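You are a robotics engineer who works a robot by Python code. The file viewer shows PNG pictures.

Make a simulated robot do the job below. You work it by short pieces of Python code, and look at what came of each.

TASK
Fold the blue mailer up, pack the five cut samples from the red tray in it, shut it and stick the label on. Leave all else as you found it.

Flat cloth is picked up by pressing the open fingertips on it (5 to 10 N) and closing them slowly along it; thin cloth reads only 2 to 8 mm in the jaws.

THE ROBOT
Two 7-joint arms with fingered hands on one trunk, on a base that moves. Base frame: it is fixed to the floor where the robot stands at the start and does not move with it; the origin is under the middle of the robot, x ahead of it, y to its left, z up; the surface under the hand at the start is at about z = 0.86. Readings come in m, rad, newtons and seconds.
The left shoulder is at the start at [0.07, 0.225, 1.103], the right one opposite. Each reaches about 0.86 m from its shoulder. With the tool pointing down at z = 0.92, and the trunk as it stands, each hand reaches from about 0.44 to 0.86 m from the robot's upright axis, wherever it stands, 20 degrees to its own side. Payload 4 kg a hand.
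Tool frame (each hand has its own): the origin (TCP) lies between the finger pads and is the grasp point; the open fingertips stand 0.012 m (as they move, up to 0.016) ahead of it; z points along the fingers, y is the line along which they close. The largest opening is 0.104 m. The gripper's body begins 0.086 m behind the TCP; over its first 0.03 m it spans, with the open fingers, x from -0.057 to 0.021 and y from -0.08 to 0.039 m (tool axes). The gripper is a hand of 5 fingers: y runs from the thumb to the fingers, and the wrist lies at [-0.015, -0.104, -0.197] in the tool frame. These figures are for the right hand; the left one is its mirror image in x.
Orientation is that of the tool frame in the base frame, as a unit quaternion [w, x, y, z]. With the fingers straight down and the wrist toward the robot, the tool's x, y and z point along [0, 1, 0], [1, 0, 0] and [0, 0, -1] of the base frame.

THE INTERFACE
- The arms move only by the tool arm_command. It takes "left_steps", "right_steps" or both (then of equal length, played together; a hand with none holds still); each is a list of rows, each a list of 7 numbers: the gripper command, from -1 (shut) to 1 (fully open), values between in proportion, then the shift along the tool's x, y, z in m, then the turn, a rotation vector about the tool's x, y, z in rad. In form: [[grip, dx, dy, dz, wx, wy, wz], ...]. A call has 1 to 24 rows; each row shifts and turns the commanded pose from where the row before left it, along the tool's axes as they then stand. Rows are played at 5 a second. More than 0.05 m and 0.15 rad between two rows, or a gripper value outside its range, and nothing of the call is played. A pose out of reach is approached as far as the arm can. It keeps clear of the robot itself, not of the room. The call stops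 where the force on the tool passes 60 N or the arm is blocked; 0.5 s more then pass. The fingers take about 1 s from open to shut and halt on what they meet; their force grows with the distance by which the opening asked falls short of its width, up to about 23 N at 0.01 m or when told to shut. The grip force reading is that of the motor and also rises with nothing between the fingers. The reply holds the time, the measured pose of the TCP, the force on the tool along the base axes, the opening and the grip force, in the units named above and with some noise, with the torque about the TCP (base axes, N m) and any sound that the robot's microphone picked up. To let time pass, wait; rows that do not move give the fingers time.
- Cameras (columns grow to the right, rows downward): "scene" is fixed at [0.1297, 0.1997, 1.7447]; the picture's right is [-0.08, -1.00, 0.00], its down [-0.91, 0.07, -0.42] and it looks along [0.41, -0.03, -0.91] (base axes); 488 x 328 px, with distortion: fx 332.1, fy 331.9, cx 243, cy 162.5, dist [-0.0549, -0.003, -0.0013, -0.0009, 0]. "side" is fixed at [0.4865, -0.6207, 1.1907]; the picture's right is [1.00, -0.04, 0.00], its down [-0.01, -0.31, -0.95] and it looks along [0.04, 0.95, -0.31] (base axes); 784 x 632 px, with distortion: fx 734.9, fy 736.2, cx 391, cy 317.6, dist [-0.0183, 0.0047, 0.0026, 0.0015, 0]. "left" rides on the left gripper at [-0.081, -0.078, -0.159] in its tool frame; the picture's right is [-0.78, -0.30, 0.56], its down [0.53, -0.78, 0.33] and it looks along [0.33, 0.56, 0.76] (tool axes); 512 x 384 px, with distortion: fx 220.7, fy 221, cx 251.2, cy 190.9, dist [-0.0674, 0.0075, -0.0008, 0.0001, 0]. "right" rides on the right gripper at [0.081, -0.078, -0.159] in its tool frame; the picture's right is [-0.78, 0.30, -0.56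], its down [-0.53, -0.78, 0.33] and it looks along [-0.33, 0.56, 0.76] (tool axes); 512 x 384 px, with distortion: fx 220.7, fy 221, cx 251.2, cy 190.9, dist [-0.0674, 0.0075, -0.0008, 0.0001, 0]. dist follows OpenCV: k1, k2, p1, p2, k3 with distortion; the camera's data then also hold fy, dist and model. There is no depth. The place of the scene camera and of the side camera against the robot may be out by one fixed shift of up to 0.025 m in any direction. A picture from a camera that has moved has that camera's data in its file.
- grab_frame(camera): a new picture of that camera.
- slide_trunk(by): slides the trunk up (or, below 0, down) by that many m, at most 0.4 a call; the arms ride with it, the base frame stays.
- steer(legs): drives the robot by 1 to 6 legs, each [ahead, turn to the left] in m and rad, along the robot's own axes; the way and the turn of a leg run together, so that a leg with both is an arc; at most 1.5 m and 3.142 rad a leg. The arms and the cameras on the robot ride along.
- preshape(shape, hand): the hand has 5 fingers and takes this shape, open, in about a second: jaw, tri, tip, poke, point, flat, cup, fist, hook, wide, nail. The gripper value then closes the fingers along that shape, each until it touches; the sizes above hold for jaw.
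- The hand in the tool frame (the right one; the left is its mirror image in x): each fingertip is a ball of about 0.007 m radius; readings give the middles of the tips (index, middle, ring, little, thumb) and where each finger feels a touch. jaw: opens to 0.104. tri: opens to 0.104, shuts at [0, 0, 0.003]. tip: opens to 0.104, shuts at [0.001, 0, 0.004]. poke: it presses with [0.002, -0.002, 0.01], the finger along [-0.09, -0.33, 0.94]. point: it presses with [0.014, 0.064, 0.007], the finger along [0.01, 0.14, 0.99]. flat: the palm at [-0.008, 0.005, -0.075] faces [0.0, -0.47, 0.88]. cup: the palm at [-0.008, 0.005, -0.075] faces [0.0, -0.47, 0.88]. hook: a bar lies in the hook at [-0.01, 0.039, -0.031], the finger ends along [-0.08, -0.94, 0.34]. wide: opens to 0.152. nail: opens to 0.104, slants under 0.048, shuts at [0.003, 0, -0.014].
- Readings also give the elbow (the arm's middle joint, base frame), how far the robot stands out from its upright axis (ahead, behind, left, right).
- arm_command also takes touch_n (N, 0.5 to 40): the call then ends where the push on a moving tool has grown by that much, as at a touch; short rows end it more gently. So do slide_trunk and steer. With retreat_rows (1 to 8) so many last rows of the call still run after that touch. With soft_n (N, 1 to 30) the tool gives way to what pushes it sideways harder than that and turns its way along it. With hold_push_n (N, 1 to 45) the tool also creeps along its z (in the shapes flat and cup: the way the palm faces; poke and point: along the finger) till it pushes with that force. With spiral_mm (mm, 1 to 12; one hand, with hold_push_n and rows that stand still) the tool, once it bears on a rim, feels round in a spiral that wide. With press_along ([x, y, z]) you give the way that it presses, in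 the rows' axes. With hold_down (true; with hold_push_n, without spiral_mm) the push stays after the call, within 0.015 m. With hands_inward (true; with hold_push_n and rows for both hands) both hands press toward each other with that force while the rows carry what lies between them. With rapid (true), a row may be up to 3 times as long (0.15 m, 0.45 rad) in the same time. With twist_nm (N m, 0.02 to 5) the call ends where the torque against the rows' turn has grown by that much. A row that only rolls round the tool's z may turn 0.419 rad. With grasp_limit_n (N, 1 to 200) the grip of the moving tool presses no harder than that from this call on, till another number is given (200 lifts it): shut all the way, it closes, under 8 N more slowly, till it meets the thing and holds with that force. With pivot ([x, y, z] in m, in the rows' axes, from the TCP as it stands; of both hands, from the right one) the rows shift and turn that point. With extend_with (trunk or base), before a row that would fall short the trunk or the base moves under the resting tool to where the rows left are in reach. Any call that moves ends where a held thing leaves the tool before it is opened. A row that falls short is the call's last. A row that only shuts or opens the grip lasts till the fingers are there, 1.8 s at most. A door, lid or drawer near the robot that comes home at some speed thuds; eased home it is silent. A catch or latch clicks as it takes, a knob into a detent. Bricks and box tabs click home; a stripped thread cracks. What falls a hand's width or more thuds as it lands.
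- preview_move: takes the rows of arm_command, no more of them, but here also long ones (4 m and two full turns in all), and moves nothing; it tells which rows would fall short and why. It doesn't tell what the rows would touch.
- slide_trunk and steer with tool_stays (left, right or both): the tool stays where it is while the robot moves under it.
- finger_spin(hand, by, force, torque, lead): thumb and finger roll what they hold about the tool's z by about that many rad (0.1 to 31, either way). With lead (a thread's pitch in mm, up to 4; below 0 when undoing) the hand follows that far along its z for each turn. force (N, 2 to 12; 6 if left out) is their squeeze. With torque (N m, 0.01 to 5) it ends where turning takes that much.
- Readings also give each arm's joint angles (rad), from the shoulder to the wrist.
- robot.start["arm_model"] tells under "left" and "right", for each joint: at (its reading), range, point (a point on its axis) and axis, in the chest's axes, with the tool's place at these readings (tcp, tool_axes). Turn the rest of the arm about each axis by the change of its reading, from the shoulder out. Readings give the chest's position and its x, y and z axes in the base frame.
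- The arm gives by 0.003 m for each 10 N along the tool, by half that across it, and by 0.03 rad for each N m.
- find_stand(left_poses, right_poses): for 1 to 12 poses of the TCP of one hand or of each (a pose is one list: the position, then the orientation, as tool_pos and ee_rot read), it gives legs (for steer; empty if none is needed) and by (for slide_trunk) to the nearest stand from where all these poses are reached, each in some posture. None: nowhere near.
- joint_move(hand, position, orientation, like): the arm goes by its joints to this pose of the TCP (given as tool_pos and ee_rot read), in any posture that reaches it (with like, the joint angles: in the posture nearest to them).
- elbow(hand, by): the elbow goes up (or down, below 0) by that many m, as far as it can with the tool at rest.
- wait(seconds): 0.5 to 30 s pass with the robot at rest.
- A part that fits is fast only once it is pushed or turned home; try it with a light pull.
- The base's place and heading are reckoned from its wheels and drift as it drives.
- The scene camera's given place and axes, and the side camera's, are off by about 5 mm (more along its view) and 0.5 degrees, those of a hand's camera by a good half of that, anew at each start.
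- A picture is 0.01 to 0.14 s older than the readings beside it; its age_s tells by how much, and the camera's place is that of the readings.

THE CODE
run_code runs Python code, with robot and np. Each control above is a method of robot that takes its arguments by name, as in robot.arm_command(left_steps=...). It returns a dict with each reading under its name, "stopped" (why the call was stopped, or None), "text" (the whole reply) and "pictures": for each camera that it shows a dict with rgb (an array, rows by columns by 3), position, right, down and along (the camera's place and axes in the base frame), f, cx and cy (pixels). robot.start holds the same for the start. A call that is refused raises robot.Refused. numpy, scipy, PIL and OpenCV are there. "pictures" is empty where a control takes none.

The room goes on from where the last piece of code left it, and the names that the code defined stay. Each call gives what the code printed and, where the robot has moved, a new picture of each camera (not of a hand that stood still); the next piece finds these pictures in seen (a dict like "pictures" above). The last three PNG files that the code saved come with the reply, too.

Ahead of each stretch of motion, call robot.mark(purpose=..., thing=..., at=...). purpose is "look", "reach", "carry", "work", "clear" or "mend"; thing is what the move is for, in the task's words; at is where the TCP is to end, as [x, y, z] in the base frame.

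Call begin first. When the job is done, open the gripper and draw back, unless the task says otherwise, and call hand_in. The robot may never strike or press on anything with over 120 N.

Request:
begin()

```text
The code runs in /workdir/runs/start0.
time_s: 0.0
left_tool_pos: [0.5065, 0.3837, 1.0318]
left_ee_rot: [0.0, 0.707, 0.707, 0.0]
left_contact_force: [-0.8, 0.3, 0.3]
left_ft_torque: [-0.01, -0.01, -0.02]
left_opening: 0.1037
left_finger_force: 0.0
left_shape: jaw
left_fingertips: [[-0.006, 0.0591, 0.0038], [0.0106, 0.0586, 0.0036], [0.0278, 0.0594, 0.0003], [0.043, 0.0569, -0.0188], [-0.0004, -0.0592, 0.0016]]
left_joint angles: [0.829, 0.853, -0.019, 1.943, 0.942, -1.974, 0.316]
left_elbow: [0.2453, 0.4716, 0.9701]
right_tool_pos: [0.5852, -0.0403, 1.0818]
right_ee_rot: [0.0, 0.707, 0.707, 0.0]
right_contact_force: [0.1, -0.9, -0.3]
right_ft_torque: [0.0, -0.01, 0.01]
right_opening: 0.1038
right_finger_force: 0.0
right_shape: jaw
right_fingertips: [[0.0054, 0.0574, 0.0035], [-0.01, 0.0587, 0.0042], [-0.0282, 0.059, -0.0003], [-0.0426, 0.057, -0.0187], [0.0003, -0.059, 0.0022]]
right_joint angles: [1.773, 0.375, -1.295, 1.588, -1.981, 1.674, -2.007]
right_elbow: [0.3755, -0.3259, 1.1704]
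trunk travel left (down, up): [-0.598, 0.342]
robot x, y, heading: [-0.0023, 0.0018, -0.0]
stands out: [0.661, 0.27, 0.55, 0.399]
chest position: [-0.0011, -0.0003, 1.1036]
chest axes: [[1.0, 0.0, -0.0002], [0.0, 1.0, -0.0001], [0.0002, 0.0001, 1.0]]
at 0 s; pictures: scene, right, left, side
```

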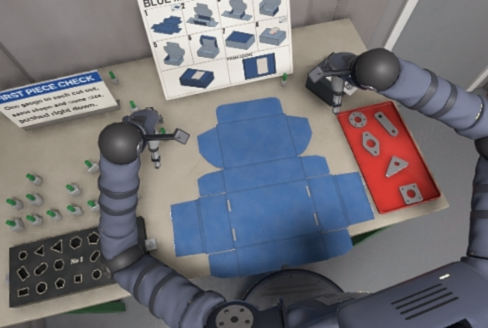

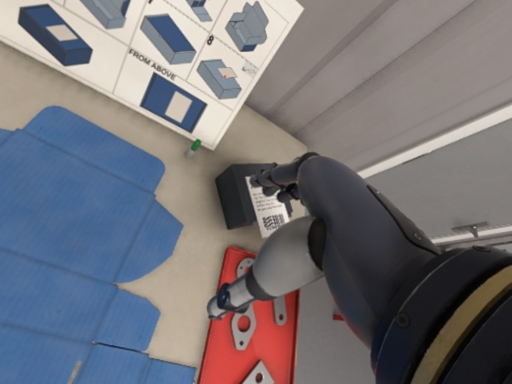

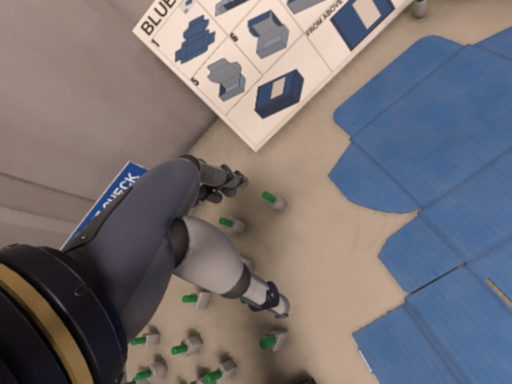

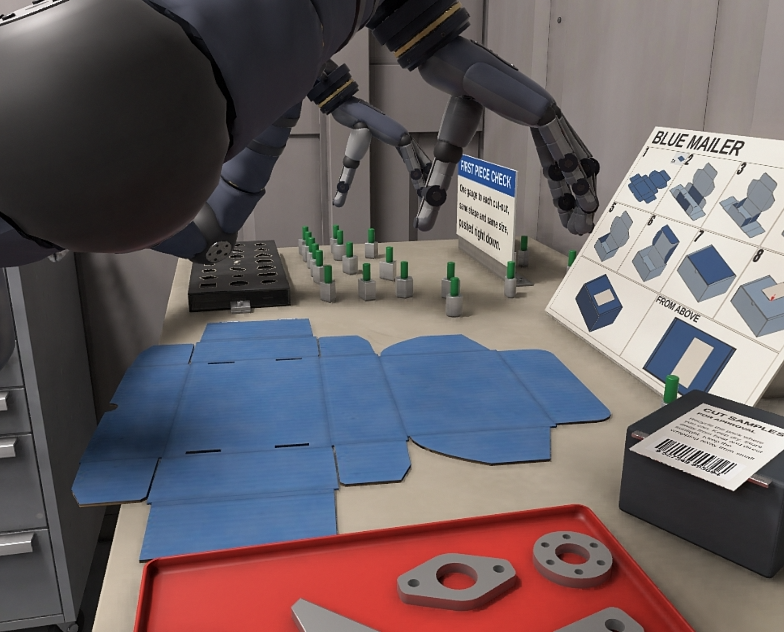

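```python
import cv2, os
from PIL import Image
print(robot.start.keys())
P = robot.start['pictures']
for k,v in P.items():
    print(k, {a:(b if a!='rgb' else b.shape) for a,b in v.items()})
def save(img, name, s=1, crop=None):
    im = Image.fromarray(np.asarray(img).astype(np.uint8))
    if crop is not None: im = im.crop(crop)
    if s!=1: im = im.resize((int(im.width*s), int(im.height*s)), Image.LANCZOS)
    im.save(name)
save(P['scene']['rgb'],'a.png',3)
save(P['side']['rgb'],'b.png',4,(530,110,784,420))
save(P['scene']['rgb'],'c.png',7,(130,0,310,110))
print(robot.start['arm_model'])
print(os.getcwd())
```

```text
dict_keys(['stopped', 'text', 'time_s', 'left_tool_pos', 'left_ee_rot', 'left_contact_force', 'left_ft_torque', 'left_opening', 'left_finger_force', 'left_shape', 'left_fingertips', 'left_joint angles', 'left_elbow', 'right_tool_pos', 'right_ee_rot', 'right_contact_force', 'right_ft_torque', 'right_opening', 'right_finger_force', 'right_shape', 'right_fingertips', 'right_joint angles', 'right_elbow', 'trunk travel left (down, up)', 'robot x, y, heading', 'stands out', 'chest position', 'chest axes', 'pictures', 'arm_model'])
scene {'position': array([0.1297, 0.1997, 1.7447]), 'right': array([-0.0761, -0.9971,  0.    ]), 'down': array([-0.9069,  0.0692, -0.4157]), 'along': array([ 0.4145, -0.0316, -0.9095]), 'f': 332.1, 'cx': 243.0, 'cy': 162.5, 'fy': 331.9, 'dist': array([-0.0549, -0.003 , -0.0013, -0.0009,  0.    ]), 'model': 'radial', 'age_s': 0.11, 'rgb': (328, 488, 3)}
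right {'position': array([0.5059, 0.0416, 1.2418]), 'right': array([ 0.2967, -0.7754,  0.5575]), 'down': array([-0.7769, -0.5354, -0.3313]), 'along': array([ 0.5553, -0.3348, -0.7613]), 'f': 220.7, 'cx': 251.2, 'cy': 190.9, 'fy': 221.0, 'dist': array([-0.0674,  0.0075, -0.0008,  0.0001,  0.    ]), 'model': 'radial', 'age_s': 0.046, 'rgb': (384, 512, 3)}
left {'position': array([0.4273, 0.3015, 1.1906]), 'right': array([-0.2958, -0.7764, -0.5566]), 'down': array([-0.7765,  0.5348, -0.3332]), 'along': array([ 0.5563,  0.3337, -0.7611]), 'f': 220.7, 'cx': 251.2, 'cy': 190.9, 'fy': 221.0, 'dist': array([-0.0674,  0.0075, -0.0008,  0.0001,  0.    ]), 'model': 'radial', 'age_s': 0.051, 'rgb': (384, 512, 3)}
side {'position': array([ 0.4865, -0.6207,  1.1907]), 'right': array([ 0.9991, -0.0417,  0.    ]), 'down': array([-0.013 , -0.3104, -0.9505]), 'along': array([ 0.0396,  0.9497, -0.3107]), 'f': 734.9, 'cx': 391.0, 'cy': 317.6, 'fy': 736.2, 'dist': array([-0.0183,  0.0047,  0.0026,  0.0015,  0.    ]), 'model': 'radial', 'age_s': 0.106, 'rgb': (632, 784, 3)}
{'left': {'at': [0.8299, 0.85329, -0.01885, 1.94325, 0.9423, -1.97432, 0.3159], 'range': [[-1.15192, 2.96706], [-0.40143, 2.56563], [-2.56563, 2.56563], [0.03491, 2.51327], [-2.86234, 2.86234], [-2.00713, 2.00713], [-3.00197, 3.00197]], 'point': [[0.0698, 0.1549, 0.0001], [0.0698, 0.2249, 0.0001], [0.1178, 0.2994, -0.0438], [0.2436, 0.4732, -0.1317], [0.3035, 0.4588, -0.0514], [0.4008, 0.3986, 0.1256], [0.4339, 0.3986, 0.0817]], 'axis': [[0.0, -1.0, -0.0001], [0.6748, -0.0001, 0.738], [-0.4852, -0.7535, 0.4436], [0.5431, -0.6574, -0.5224], [-0.4617, 0.2858, -0.8397], [-0.248, -0.9505, -0.1872], [-0.602, -0.0002, 0.7985]], 'slides': [False, False, False, False, False, False, False], 'tcp': [0.5053, 0.3836, -0.0716], 'tool_axes':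 [[0.0, 1.0, 0.0002], [1.0, 0.0, 0.0002], [0.0002, 0.0002, -1.0]]}, 'right': {'at': [1.77378, 0.3749, -1.29469, 1.58808, -1.9813, 1.67307, -2.0073], 'range': [[-1.15192, 2.96706], [-0.40143, 2.56563], [-2.56563, 2.56563], [0.03491, 2.51327], [-2.86234, 2.86234], [-2.00713, 2.00713], [-3.00197, 3.00197]], 'point': [[0.0698, -0.1551, 0.0001], [0.0698, -0.2251, 0.0], [0.16, -0.2614, 0.0186], [0.3764, -0.3281, 0.0687], [0.4219, -0.2457, 0.1058], [0.4797, -0.0557, 0.1764], [0.5129, -0.0557, 0.1325]], 'axis': [[0.0, -1.0, -0.0001], [0.2017, 0.0001, -0.9794], [0.9114, -0.3663, 0.1877], [-0.2919, -0.2538, 0.9222], [0.2744, 0.9014, 0.3349], [-0.7236, 0.423, -0.5454], [0.602, 0.0002, -0.7985]], 'slides': [False, False, False, False, False, False, False], 'tcp': [0.5842, -0.0407, -0.0208], 'tool_axes': [[0.0, 1.0, 0.0002], [1.0, 0.0, 0.0002], [0.0002, 0.0002, -1.0]]}}
/workdir/runs/start0
at 0 s; pictures: a.png, b.png, c.png
```

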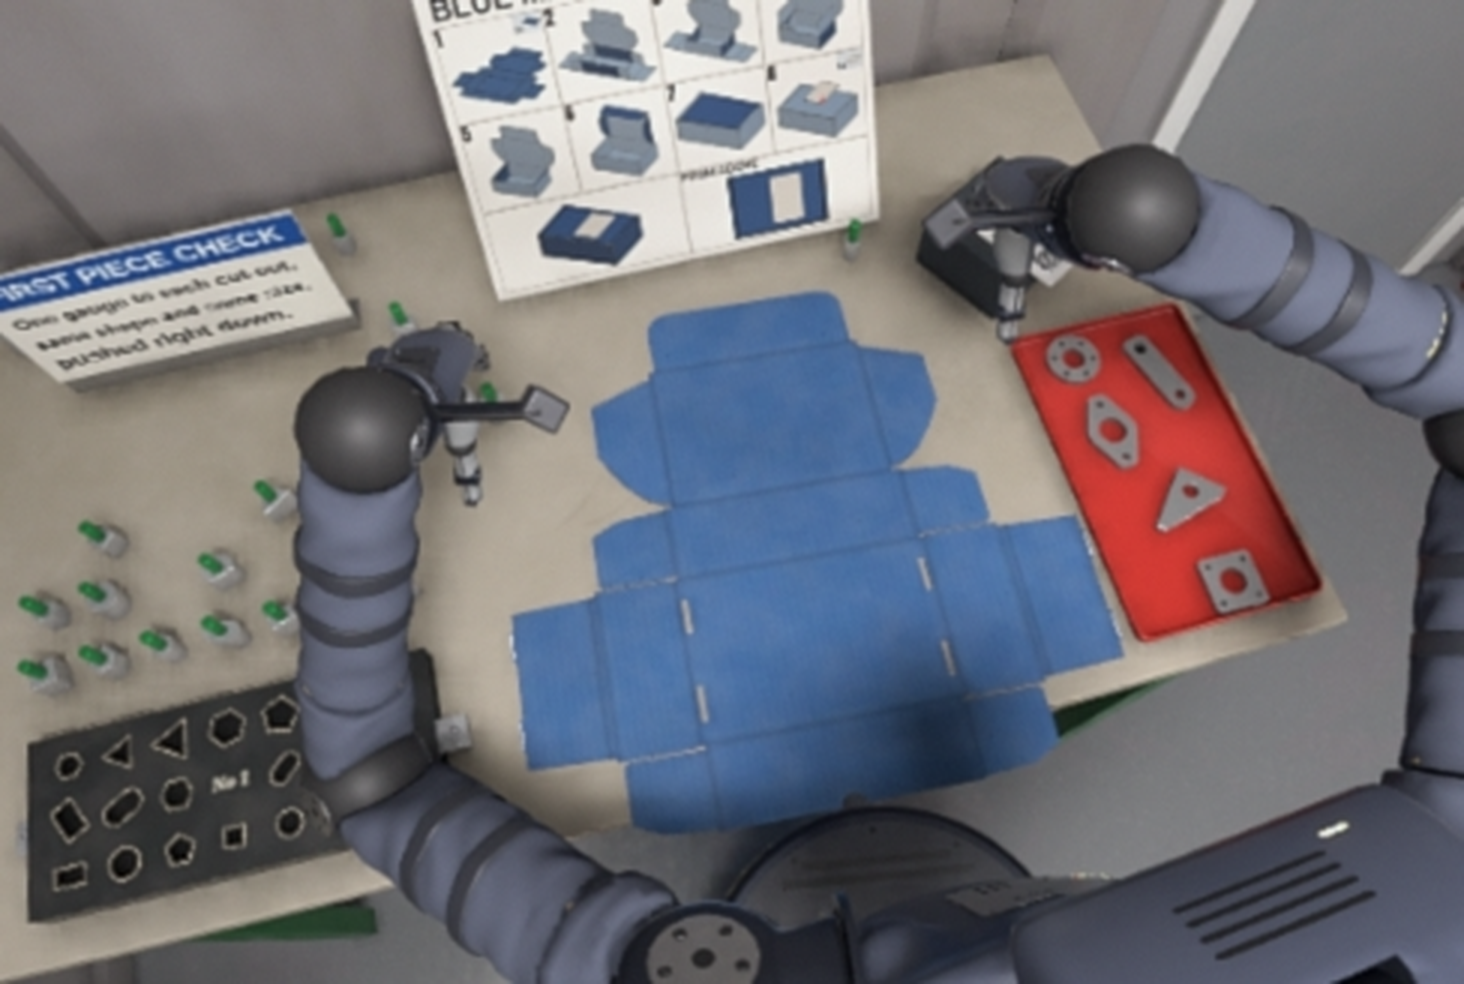

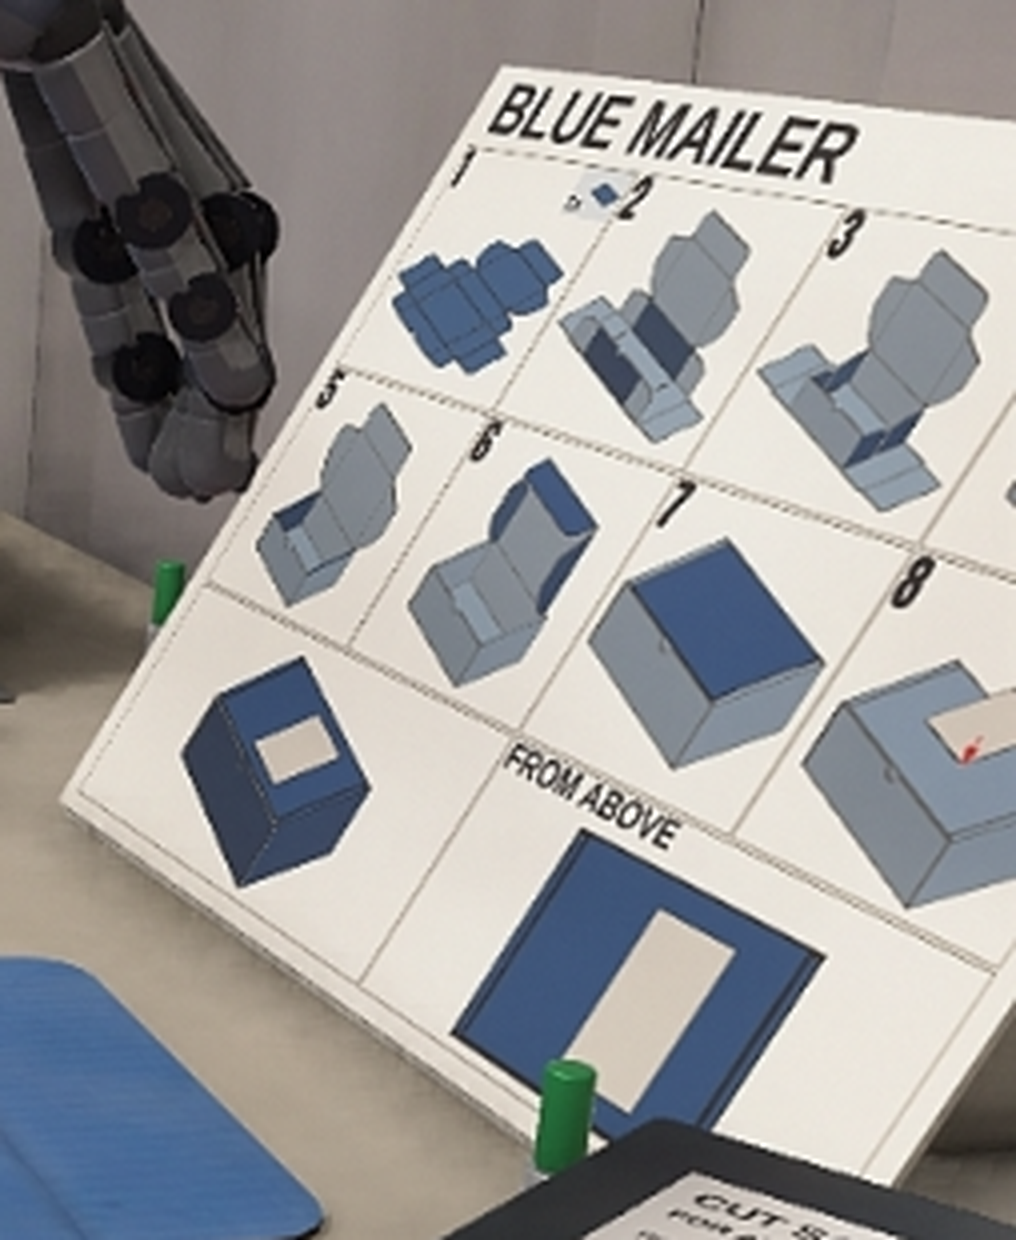

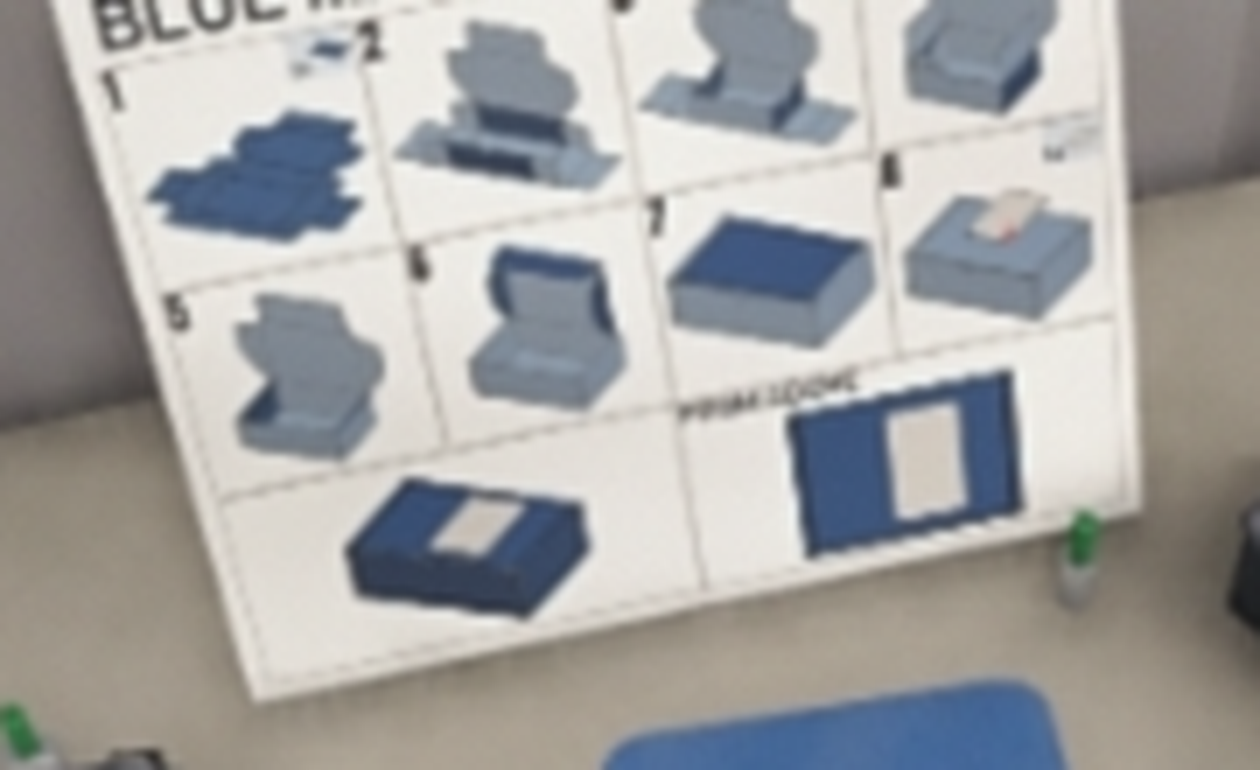

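```python
from scipy.spatial.transform import Rotation as Rot
from scipy.optimize import least_squares
def grab(cam, n=1):
    ims=[]
    for i in range(n):
        r = robot.grab_frame(camera=cam)
        p = r['pictures'][cam]
        ims.append(p['rgb'].astype(float))
    p=dict(p); p['rgb']=np.clip(np.mean(ims,0),0,255).astype(np.uint8)
    return p
def camR(p): return np.array([p['right'],p['down'],p['along']])
def Kmat(p): return np.array([[p['f'],0,p['cx']],[0,p['fy'],p['cy']],[0,0,1]])
def proj(p,X):
    X=np.atleast_2d(np.asarray(X,float))
    c=(X-p['position'])@camR(p).T
    x=c[:,0]/c[:,2]; y=c[:,1]/c[:,2]
    k1,k2,p1,p2,k3=p['dist']; r2=x*x+y*y
    d=1+k1*r2+k2*r2**2+k3*r2**3
    xd=x*d+2*p1*x*y+p2*(r2+2*x*x); yd=y*d+p1*(r2+2*y*y)+2*p2*x*y
    uv=np.stack([p['f']*xd+p['cx'],p['fy']*yd+p['cy']],1)
    uv[(c[:,2]<=0.005)|(r2>4.0)]=-1e4
    return uv
def ray(p,uv):
    uv=np.atleast_2d(np.asarray(uv,float))
    crit=(cv2.TERM_CRITERIA_COUNT|cv2.TERM_CRITERIA_EPS,50,1e-9)
    k1,k2,p1,p2,k3=p['dist']
    xd=(uv[:,0]-p['cx'])/p['f']; yd=(uv[:,1]-p['cy'])/p['fy']
    x=xd.copy(); y=yd.copy()
    for i in range(40):
        r2=x*x+y*y; d=1+k1*r2+k2*r2**2+k3*r2**3
        x=(xd-(2*p1*x*y+p2*(r2+2*x*x)))/d; y=(yd-(p1*(r2+2*y*y)+2*p2*x*y))/d
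    dd=np.stack([x,y,np.ones_like(x)],1)@camR(p)
    return dd/np.linalg.norm(dd,axis=1,keepdims=True)
def onz(p,uv,z):
    d=ray(p,uv); t=(z-p['position'][2])/d[:,2]
    return p['position']+d*t[:,None]
def tri(obs):
    A=np.zeros((3,3));b=np.zeros(3)
    for p,uv in obs:
        d=ray(p,uv)[0]; M=np.eye(3)-np.outer(d,d); A+=M; b+=M@p['position']
    X=np.linalg.solve(A,b)
    res=[np.linalg.norm(np.cross(X-p['position'],ray(p,uv)[0])) for p,uv in obs]
    return X,np.round(res,4)
def plane_img(p,O,U,V,nu,nv,res):
    uu,vv=np.meshgrid(np.arange(nu)*res,np.arange(nv)*res)
    X=np.asarray(O)+uu.reshape(-1,1)*np.asarray(U)+vv.reshape(-1,1)*np.asarray(V)
    uv=proj(p,X).astype(np.float32)
    return cv2.remap(np.ascontiguousarray(p['rgb']),uv[:,0].reshape(nv,nu),uv[:,1].reshape(nv,nu),cv2.INTER_CUBIC)
def ortho(p,z,x0,x1,y0,y1,res=0.0005,grid=0.05):
    nu=int((y1-y0)/res); nv=int((x1-x0)/res)
    im=plane_img(p,[x1,y1,z],[0,-1,0],[-1,0,0],nu,nv,res)
    if grid:
        for x in np.arange(np.ceil(x0/grid)*grid,x1,grid):
            v=int(round((x1-x)/res)); cv2.line(im,(0,v),(12,v),(255,255,0),1); cv2.putText(im,'%.2f'%x,(14,v+4),0,0.4,(255,255,0),1)
            for y in np.arange(np.ceil(y0/grid)*grid,y1,grid):
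                u=int(round((y1-y)/res)); cv2.drawMarker(im,(u,v),(255,255,0),cv2.MARKER_CROSS,5,1)
        for y in np.arange(np.ceil(y0/grid)*grid,y1,grid):
            u=int(round((y1-y)/res)); cv2.putText(im,'%.2f'%y,(u-16,12),0,0.4,(255,255,0),1)
    return im
S0={c:grab(c,8) for c in ['scene','side','left','right']}
for c,n in [('scene','a'),('side','b'),('right','c')]:
    save(ortho(S0[c],0.86,0.15,0.8,-0.35,0.45,0.0006),n+'.png')
```

```text
at 0 s; pictures: a.png, b.png, c.png
```

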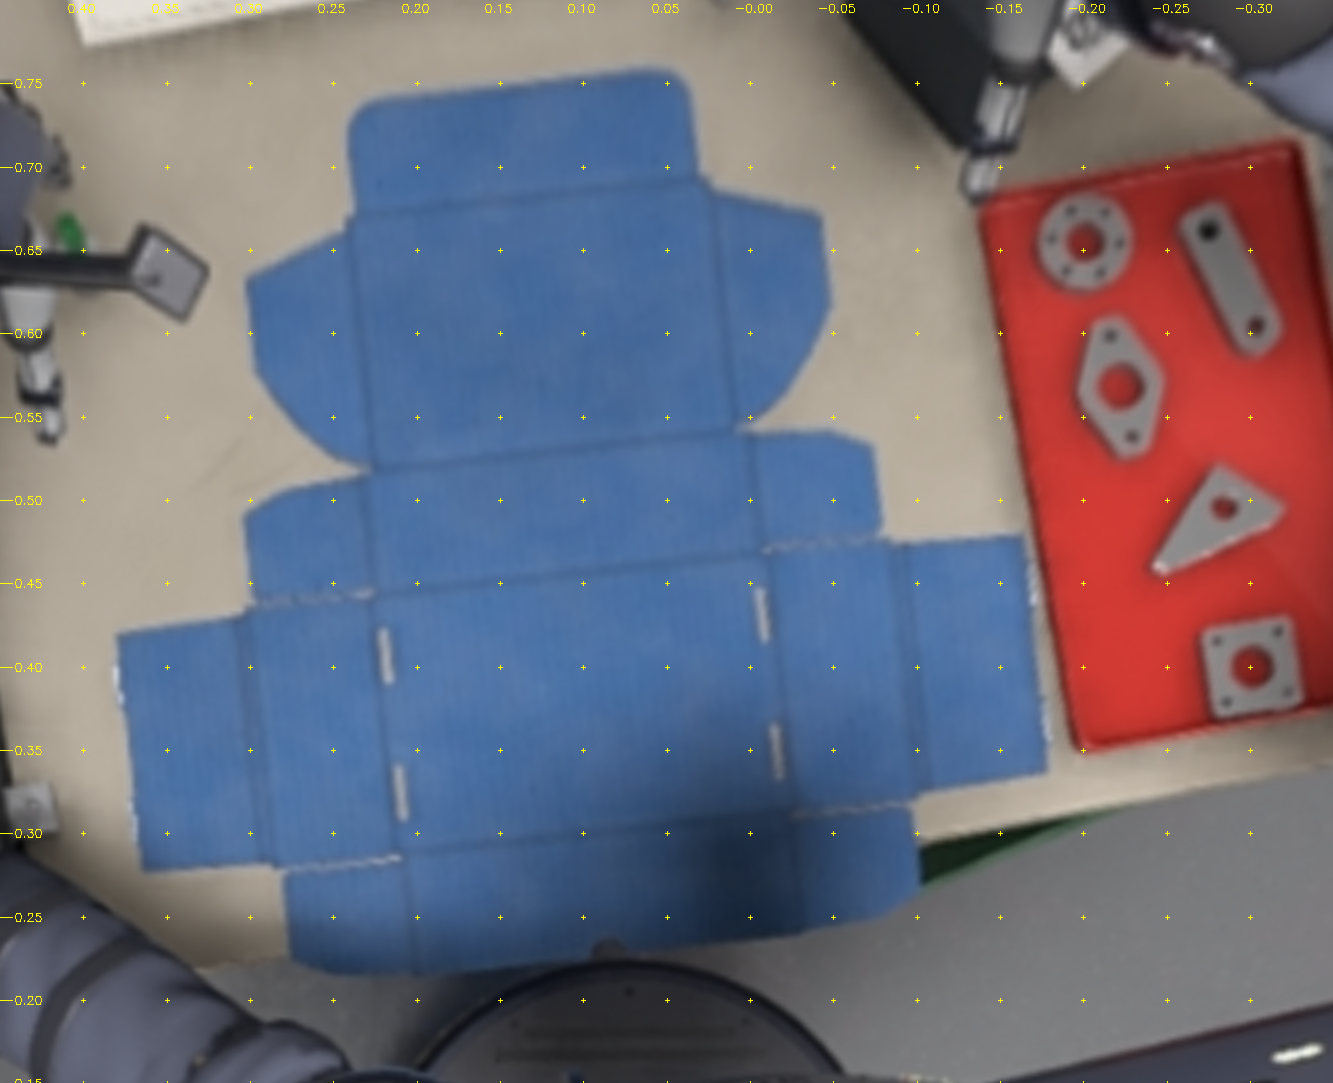

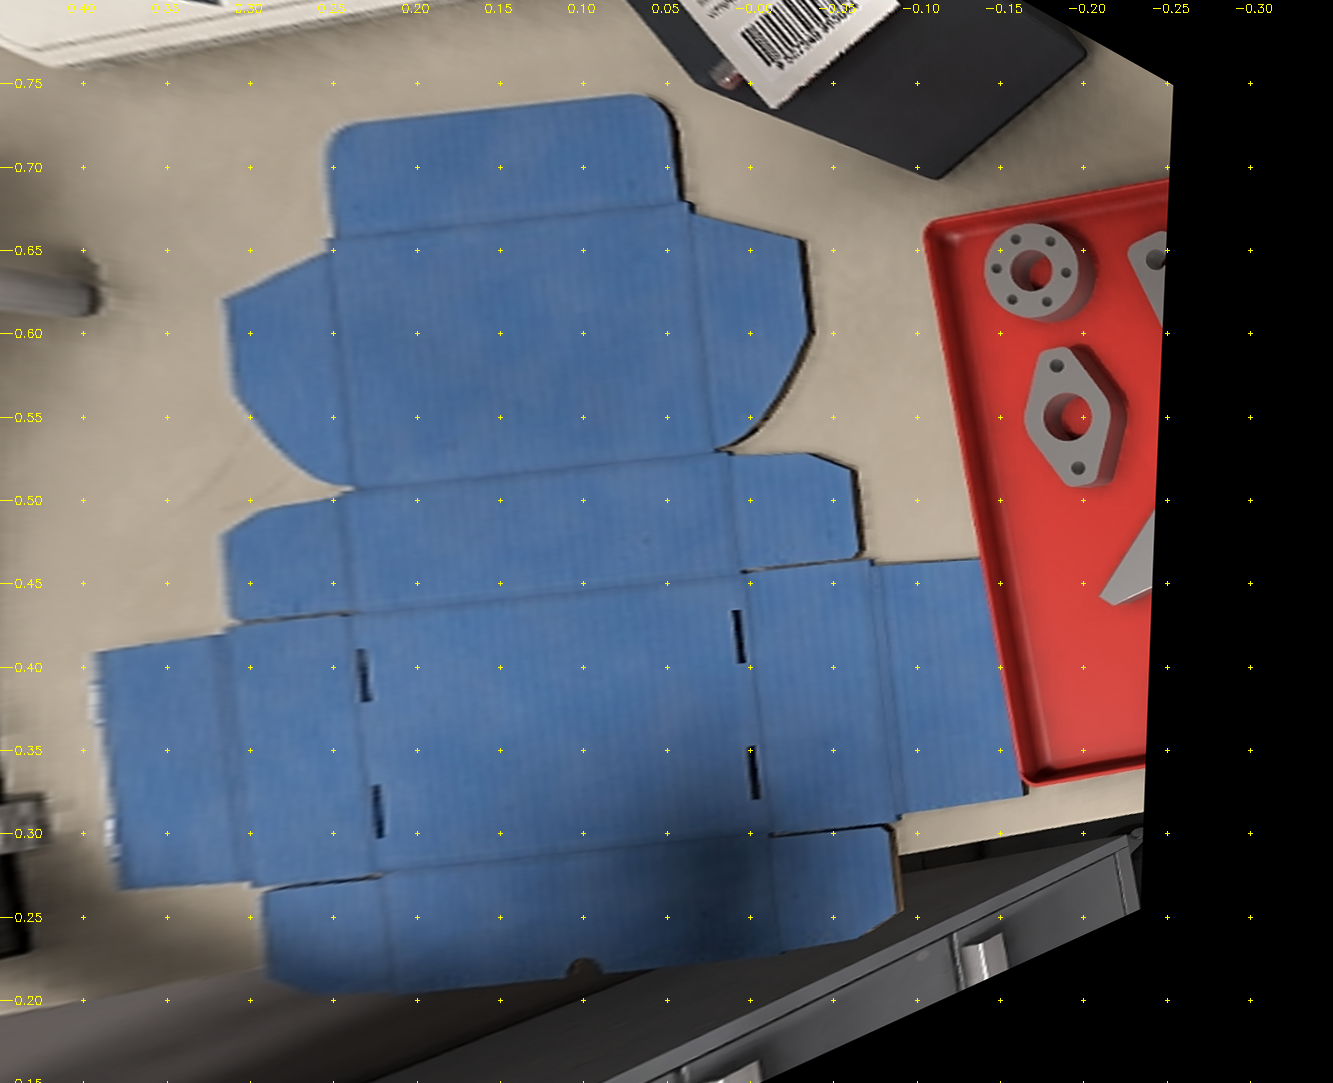

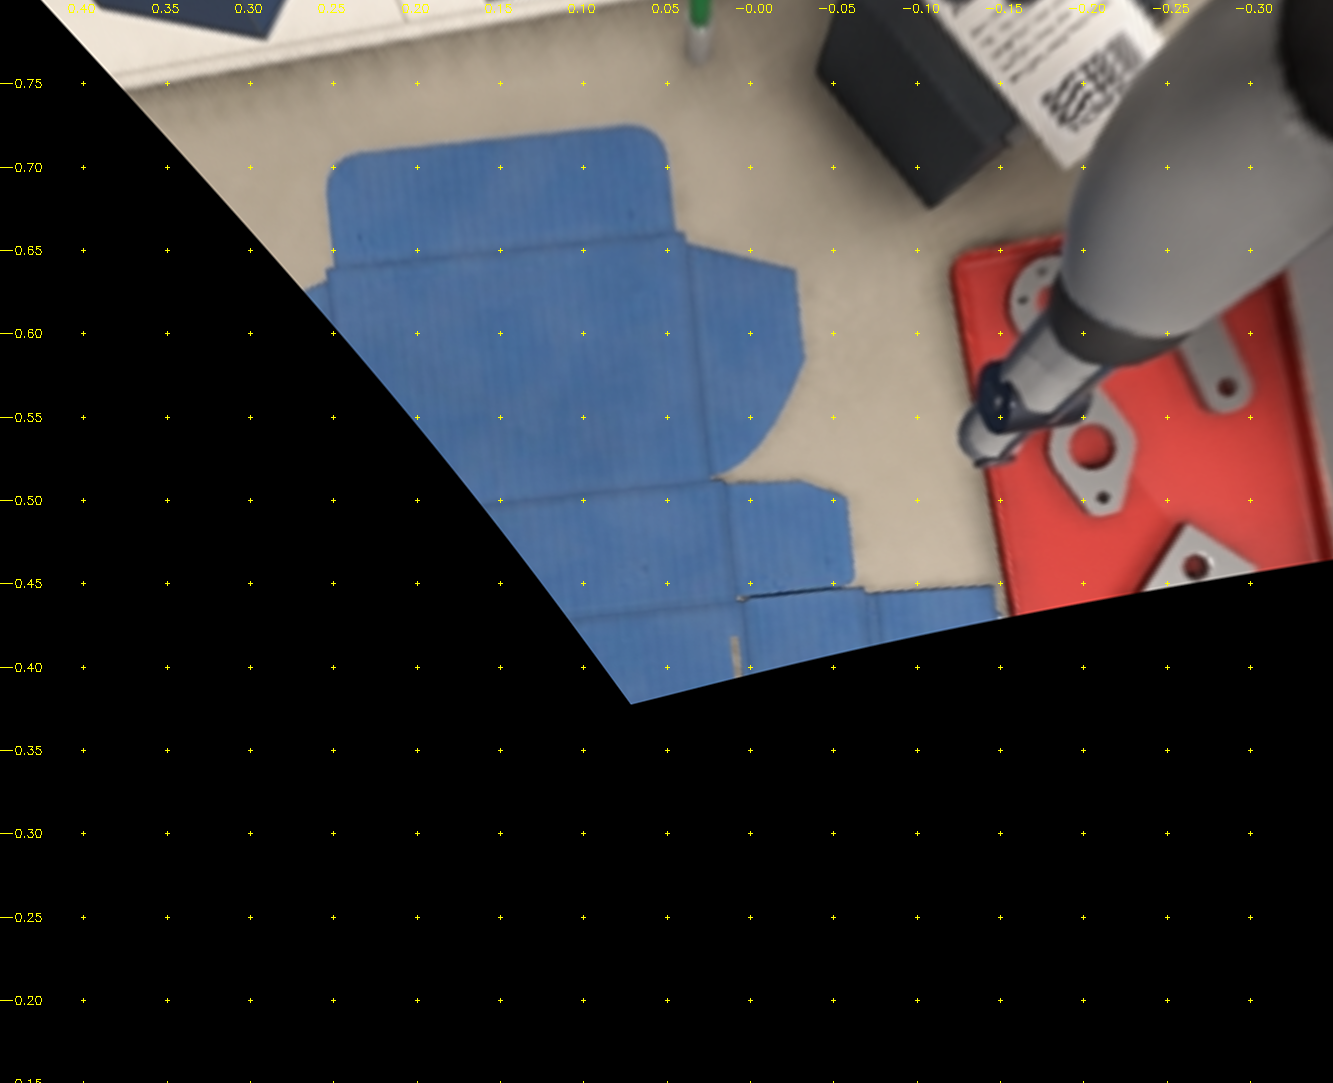

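```python
save(ortho(S0['left'],0.86,0.15,0.8,-0.35,0.45,0.0006),'a.png')
save(S0['side']['rgb'],'b.png',2)
save(S0['right']['rgb'],'c.png',3)
```

```text
at 0 s; pictures: a.png, b.png, c.png
```

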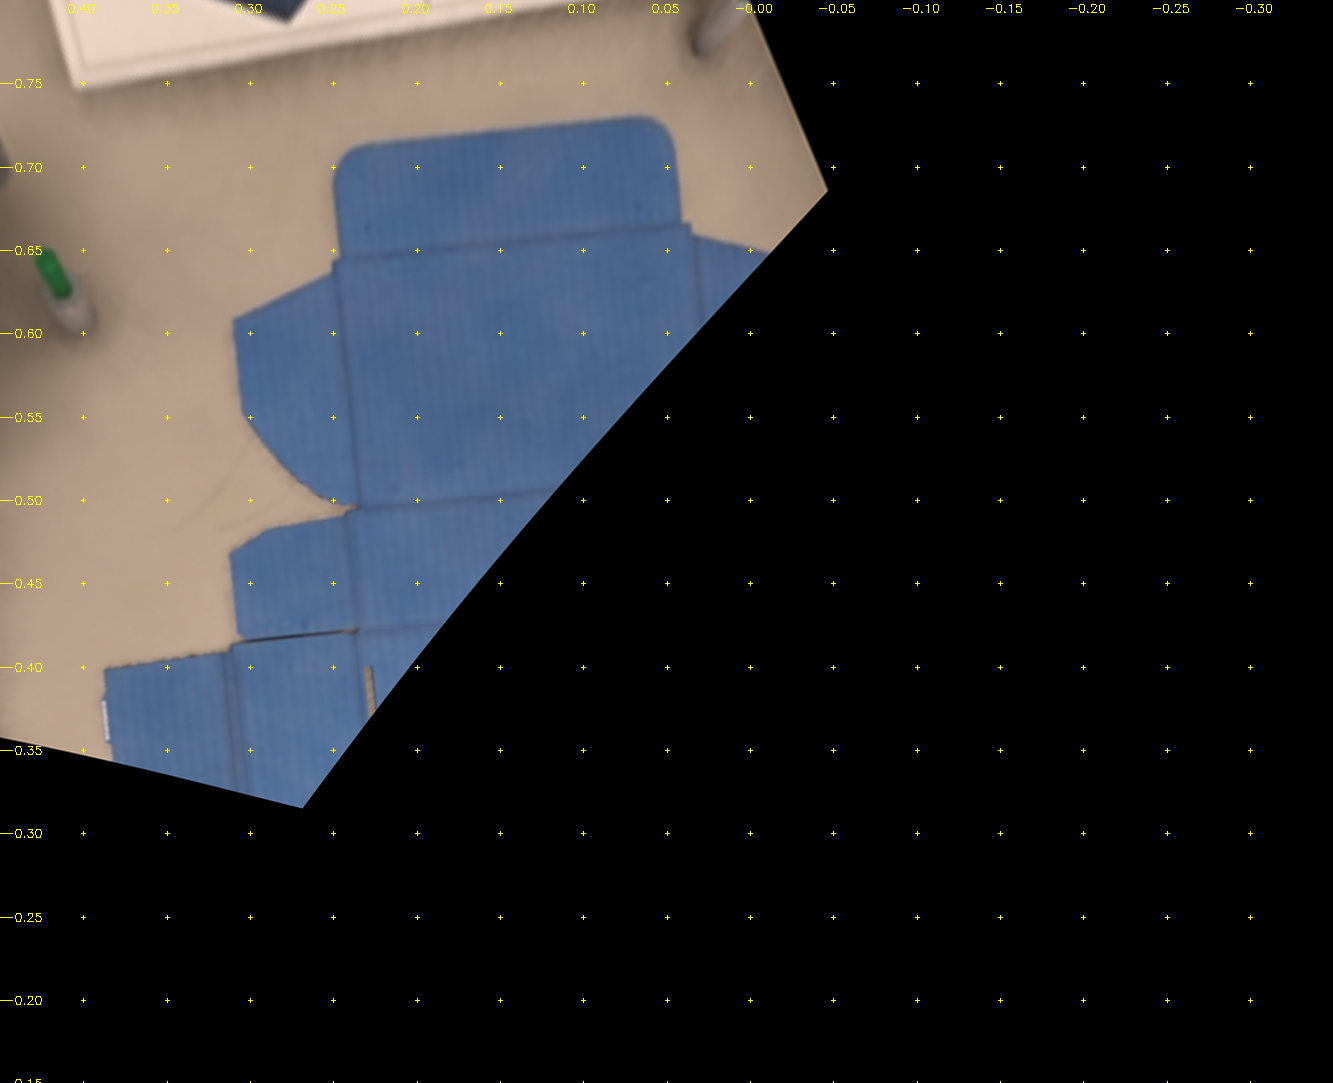

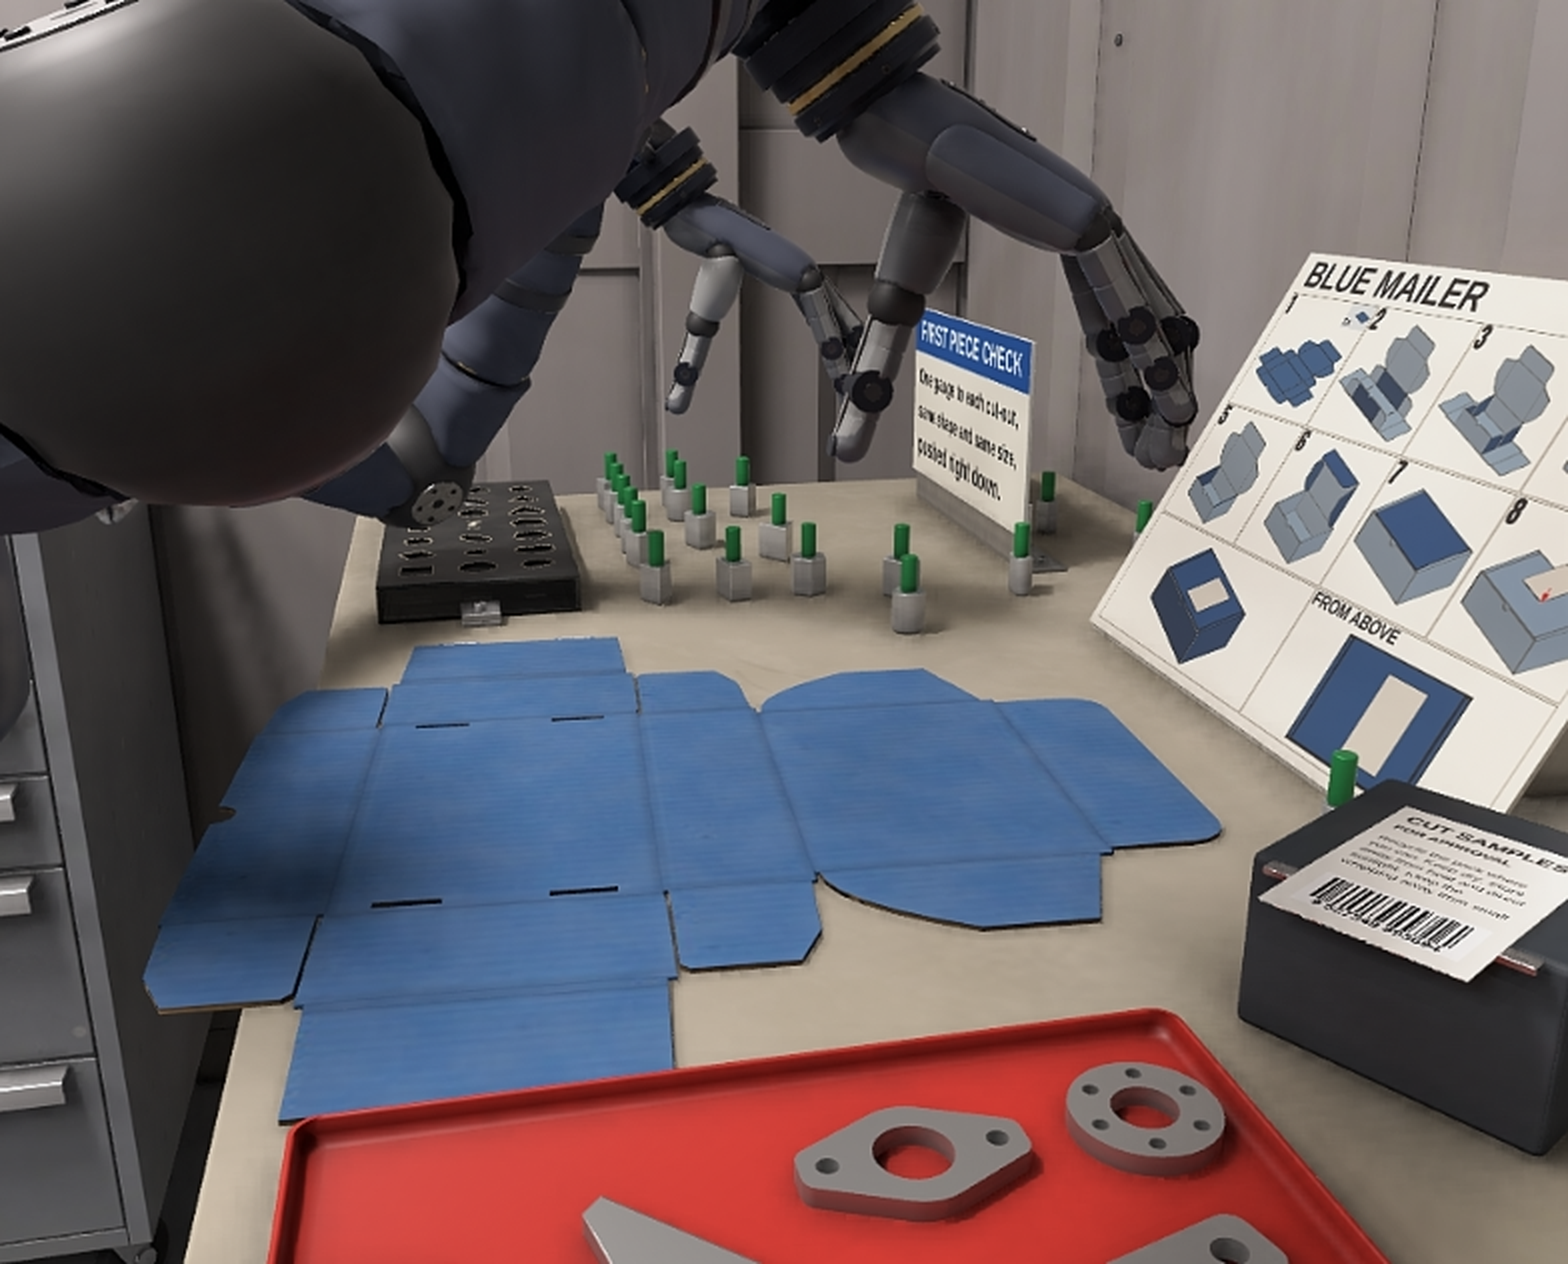

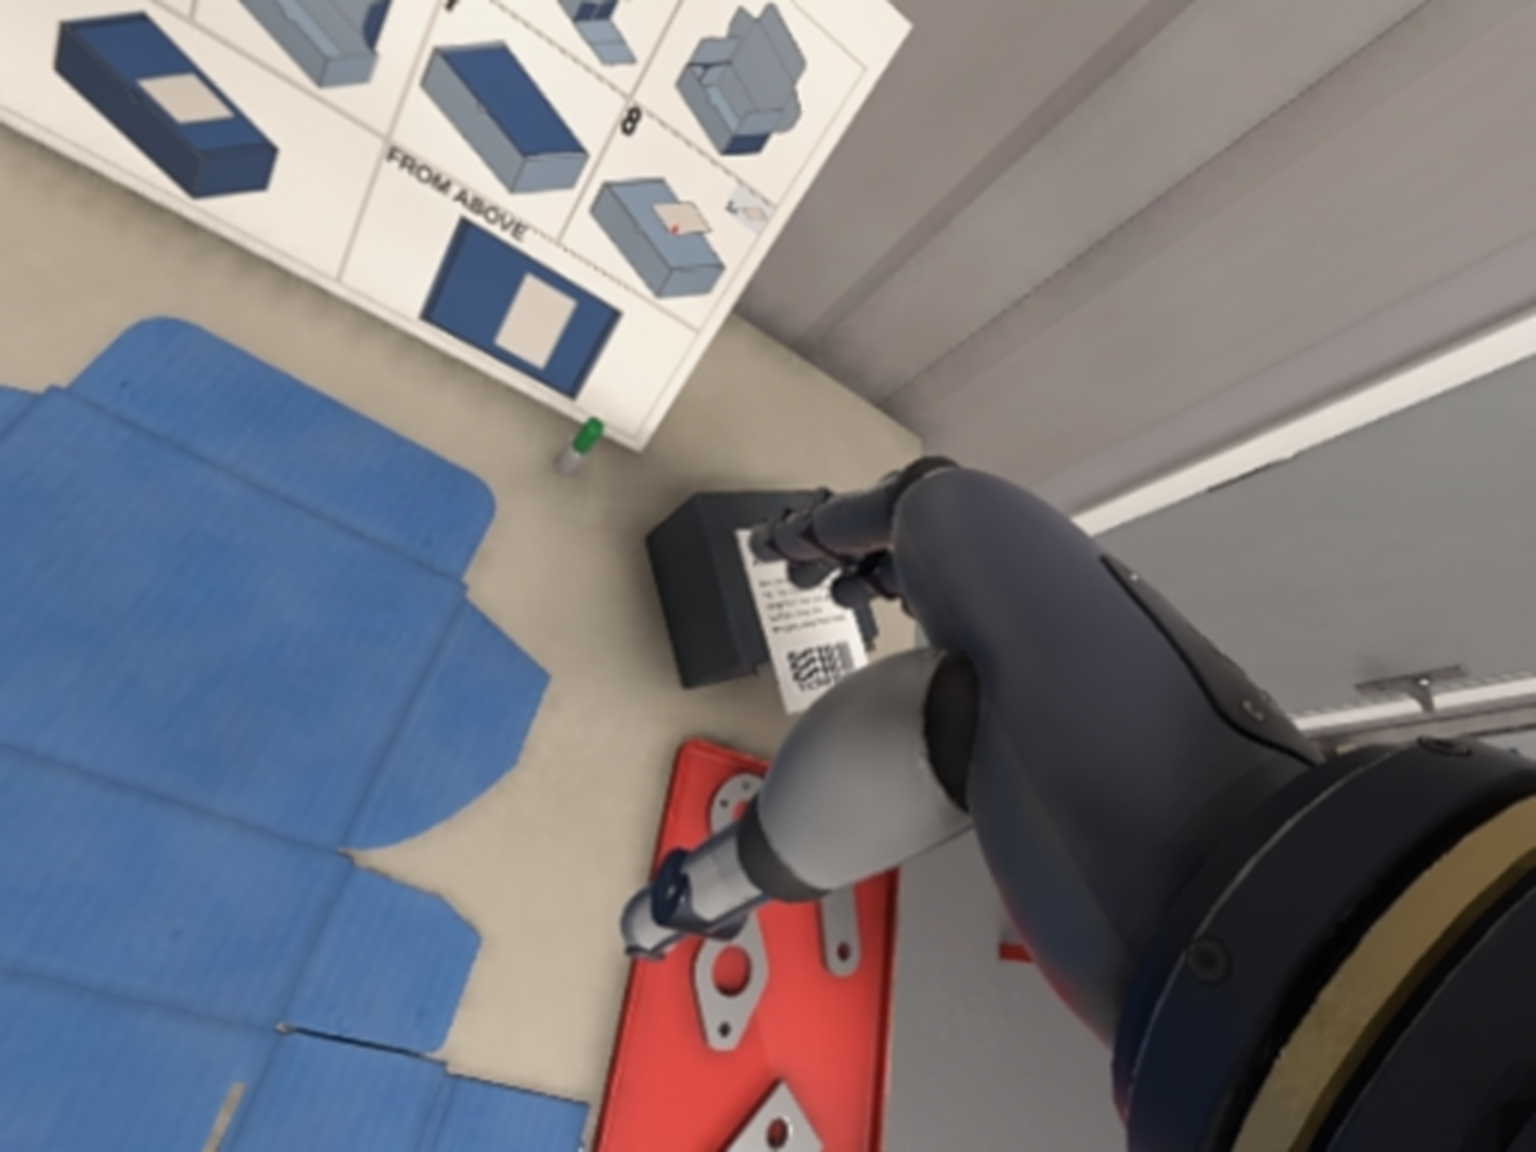

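```python
def q2R(q): return Rot.from_quat([q[1],q[2],q[3],q[0]]).as_matrix()
def R2q(R):
    q=Rot.from_matrix(R).as_quat(); return [q[3],q[0],q[1],q[2]]
st=robot.start
def tips(r,h): return np.array(r[h+'_tool_pos'])+np.array(r[h+'_fingertips'])@q2R(r[h+'_ee_rot']).T
def crop(p,box,s,pts=None,name=None,grid=20):
    x0,y0,x1,y1=box
    im=cv2.resize(np.ascontiguousarray(p['rgb'][y0:y1,x0:x1]),None,fx=s,fy=s,interpolation=cv2.INTER_CUBIC)
    f=lambda uv:(int(round((uv[0]-x0+0.5)*s-0.5)),int(round((uv[1]-y0+0.5)*s-0.5)))
    if grid:
        for x in range(-(-x0//grid)*grid,x1,grid):
            cv2.putText(im,str(x),(f((x,0))[0]-12,11),0,0.38,(255,255,0),1)
            for y in range(-(-y0//grid)*grid,y1,grid): cv2.drawMarker(im,f((x,y)),(255,255,0),cv2.MARKER_CROSS,4,1)
        for y in range(-(-y0//grid)*grid,y1,grid): cv2.putText(im,str(y),(1,f((0,y))[1]+4),0,0.38,(255,255,0),1)
    if pts is not None:
        for uv in proj(p,pts): cv2.circle(im,f(uv),3,(255,0,0),-1)
    if name: save(im,name)
    return im
T=np.vstack([tips(st,'left'),tips(st,'right')])
print(T, proj(S0['side'],T), proj(S0['scene'],T))
crop(S0['side'],(300,0,620,250),4.5,T,'a.png')
a=crop(S0['scene'],(90,90,200,180),7,T); b=crop(S0['scene'],(295,40,405,130),7,T)
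save(np.hstack([a,b]),'b.png')
a=crop(S0['left'],(150,140,320,340),4.5,tips(st,'left')); b=crop(S0['right'],(190,140,360,340),4.5,tips(st,'right'))
save(np.hstack([a,b]),'c.png')
```

```text
[[ 0.5656  0.3777  1.028 ]
 [ 0.5651  0.3943  1.0282]
 [ 0.5659  0.4115  1.0315]
 [ 0.5634  0.4267  1.0506]
 [ 0.4473  0.3833  1.0302]
 [ 0.6426 -0.0349  1.0783]
 [ 0.6439 -0.0503  1.0776]
 [ 0.6442 -0.0685  1.0821]
 [ 0.6422 -0.0829  1.1005]
 [ 0.5262 -0.04    1.0796]] [[418.42720307 202.94004728]
 [417.14515044 200.85715444]
 [416.81592354 196.56219676]
 [414.40254369 181.45809134]
 [331.6900304  201.3186832 ]
 [552.67571993 222.92130893]
 [559.10349145 227.43629095]
 [566.03266103 226.24705356]
 [570.35625013 205.50186809]
 [410.3239367  223.54069365]] [[158.66380545 128.44004446]
 [152.00020507 129.02445113]
 [144.78788716 128.54670349]
 [136.41936727 125.87689896]
 [154.56872373 171.71706858]
 [320.82306982  80.85632593]
 [326.69863531  80.28452336]
 [334.21216505  78.6515836 ]
 [341.9458077   74.18455752]
 [331.79952503 120.08382381]]
at 0 s; pictures: a.png, b.png, c.png
```

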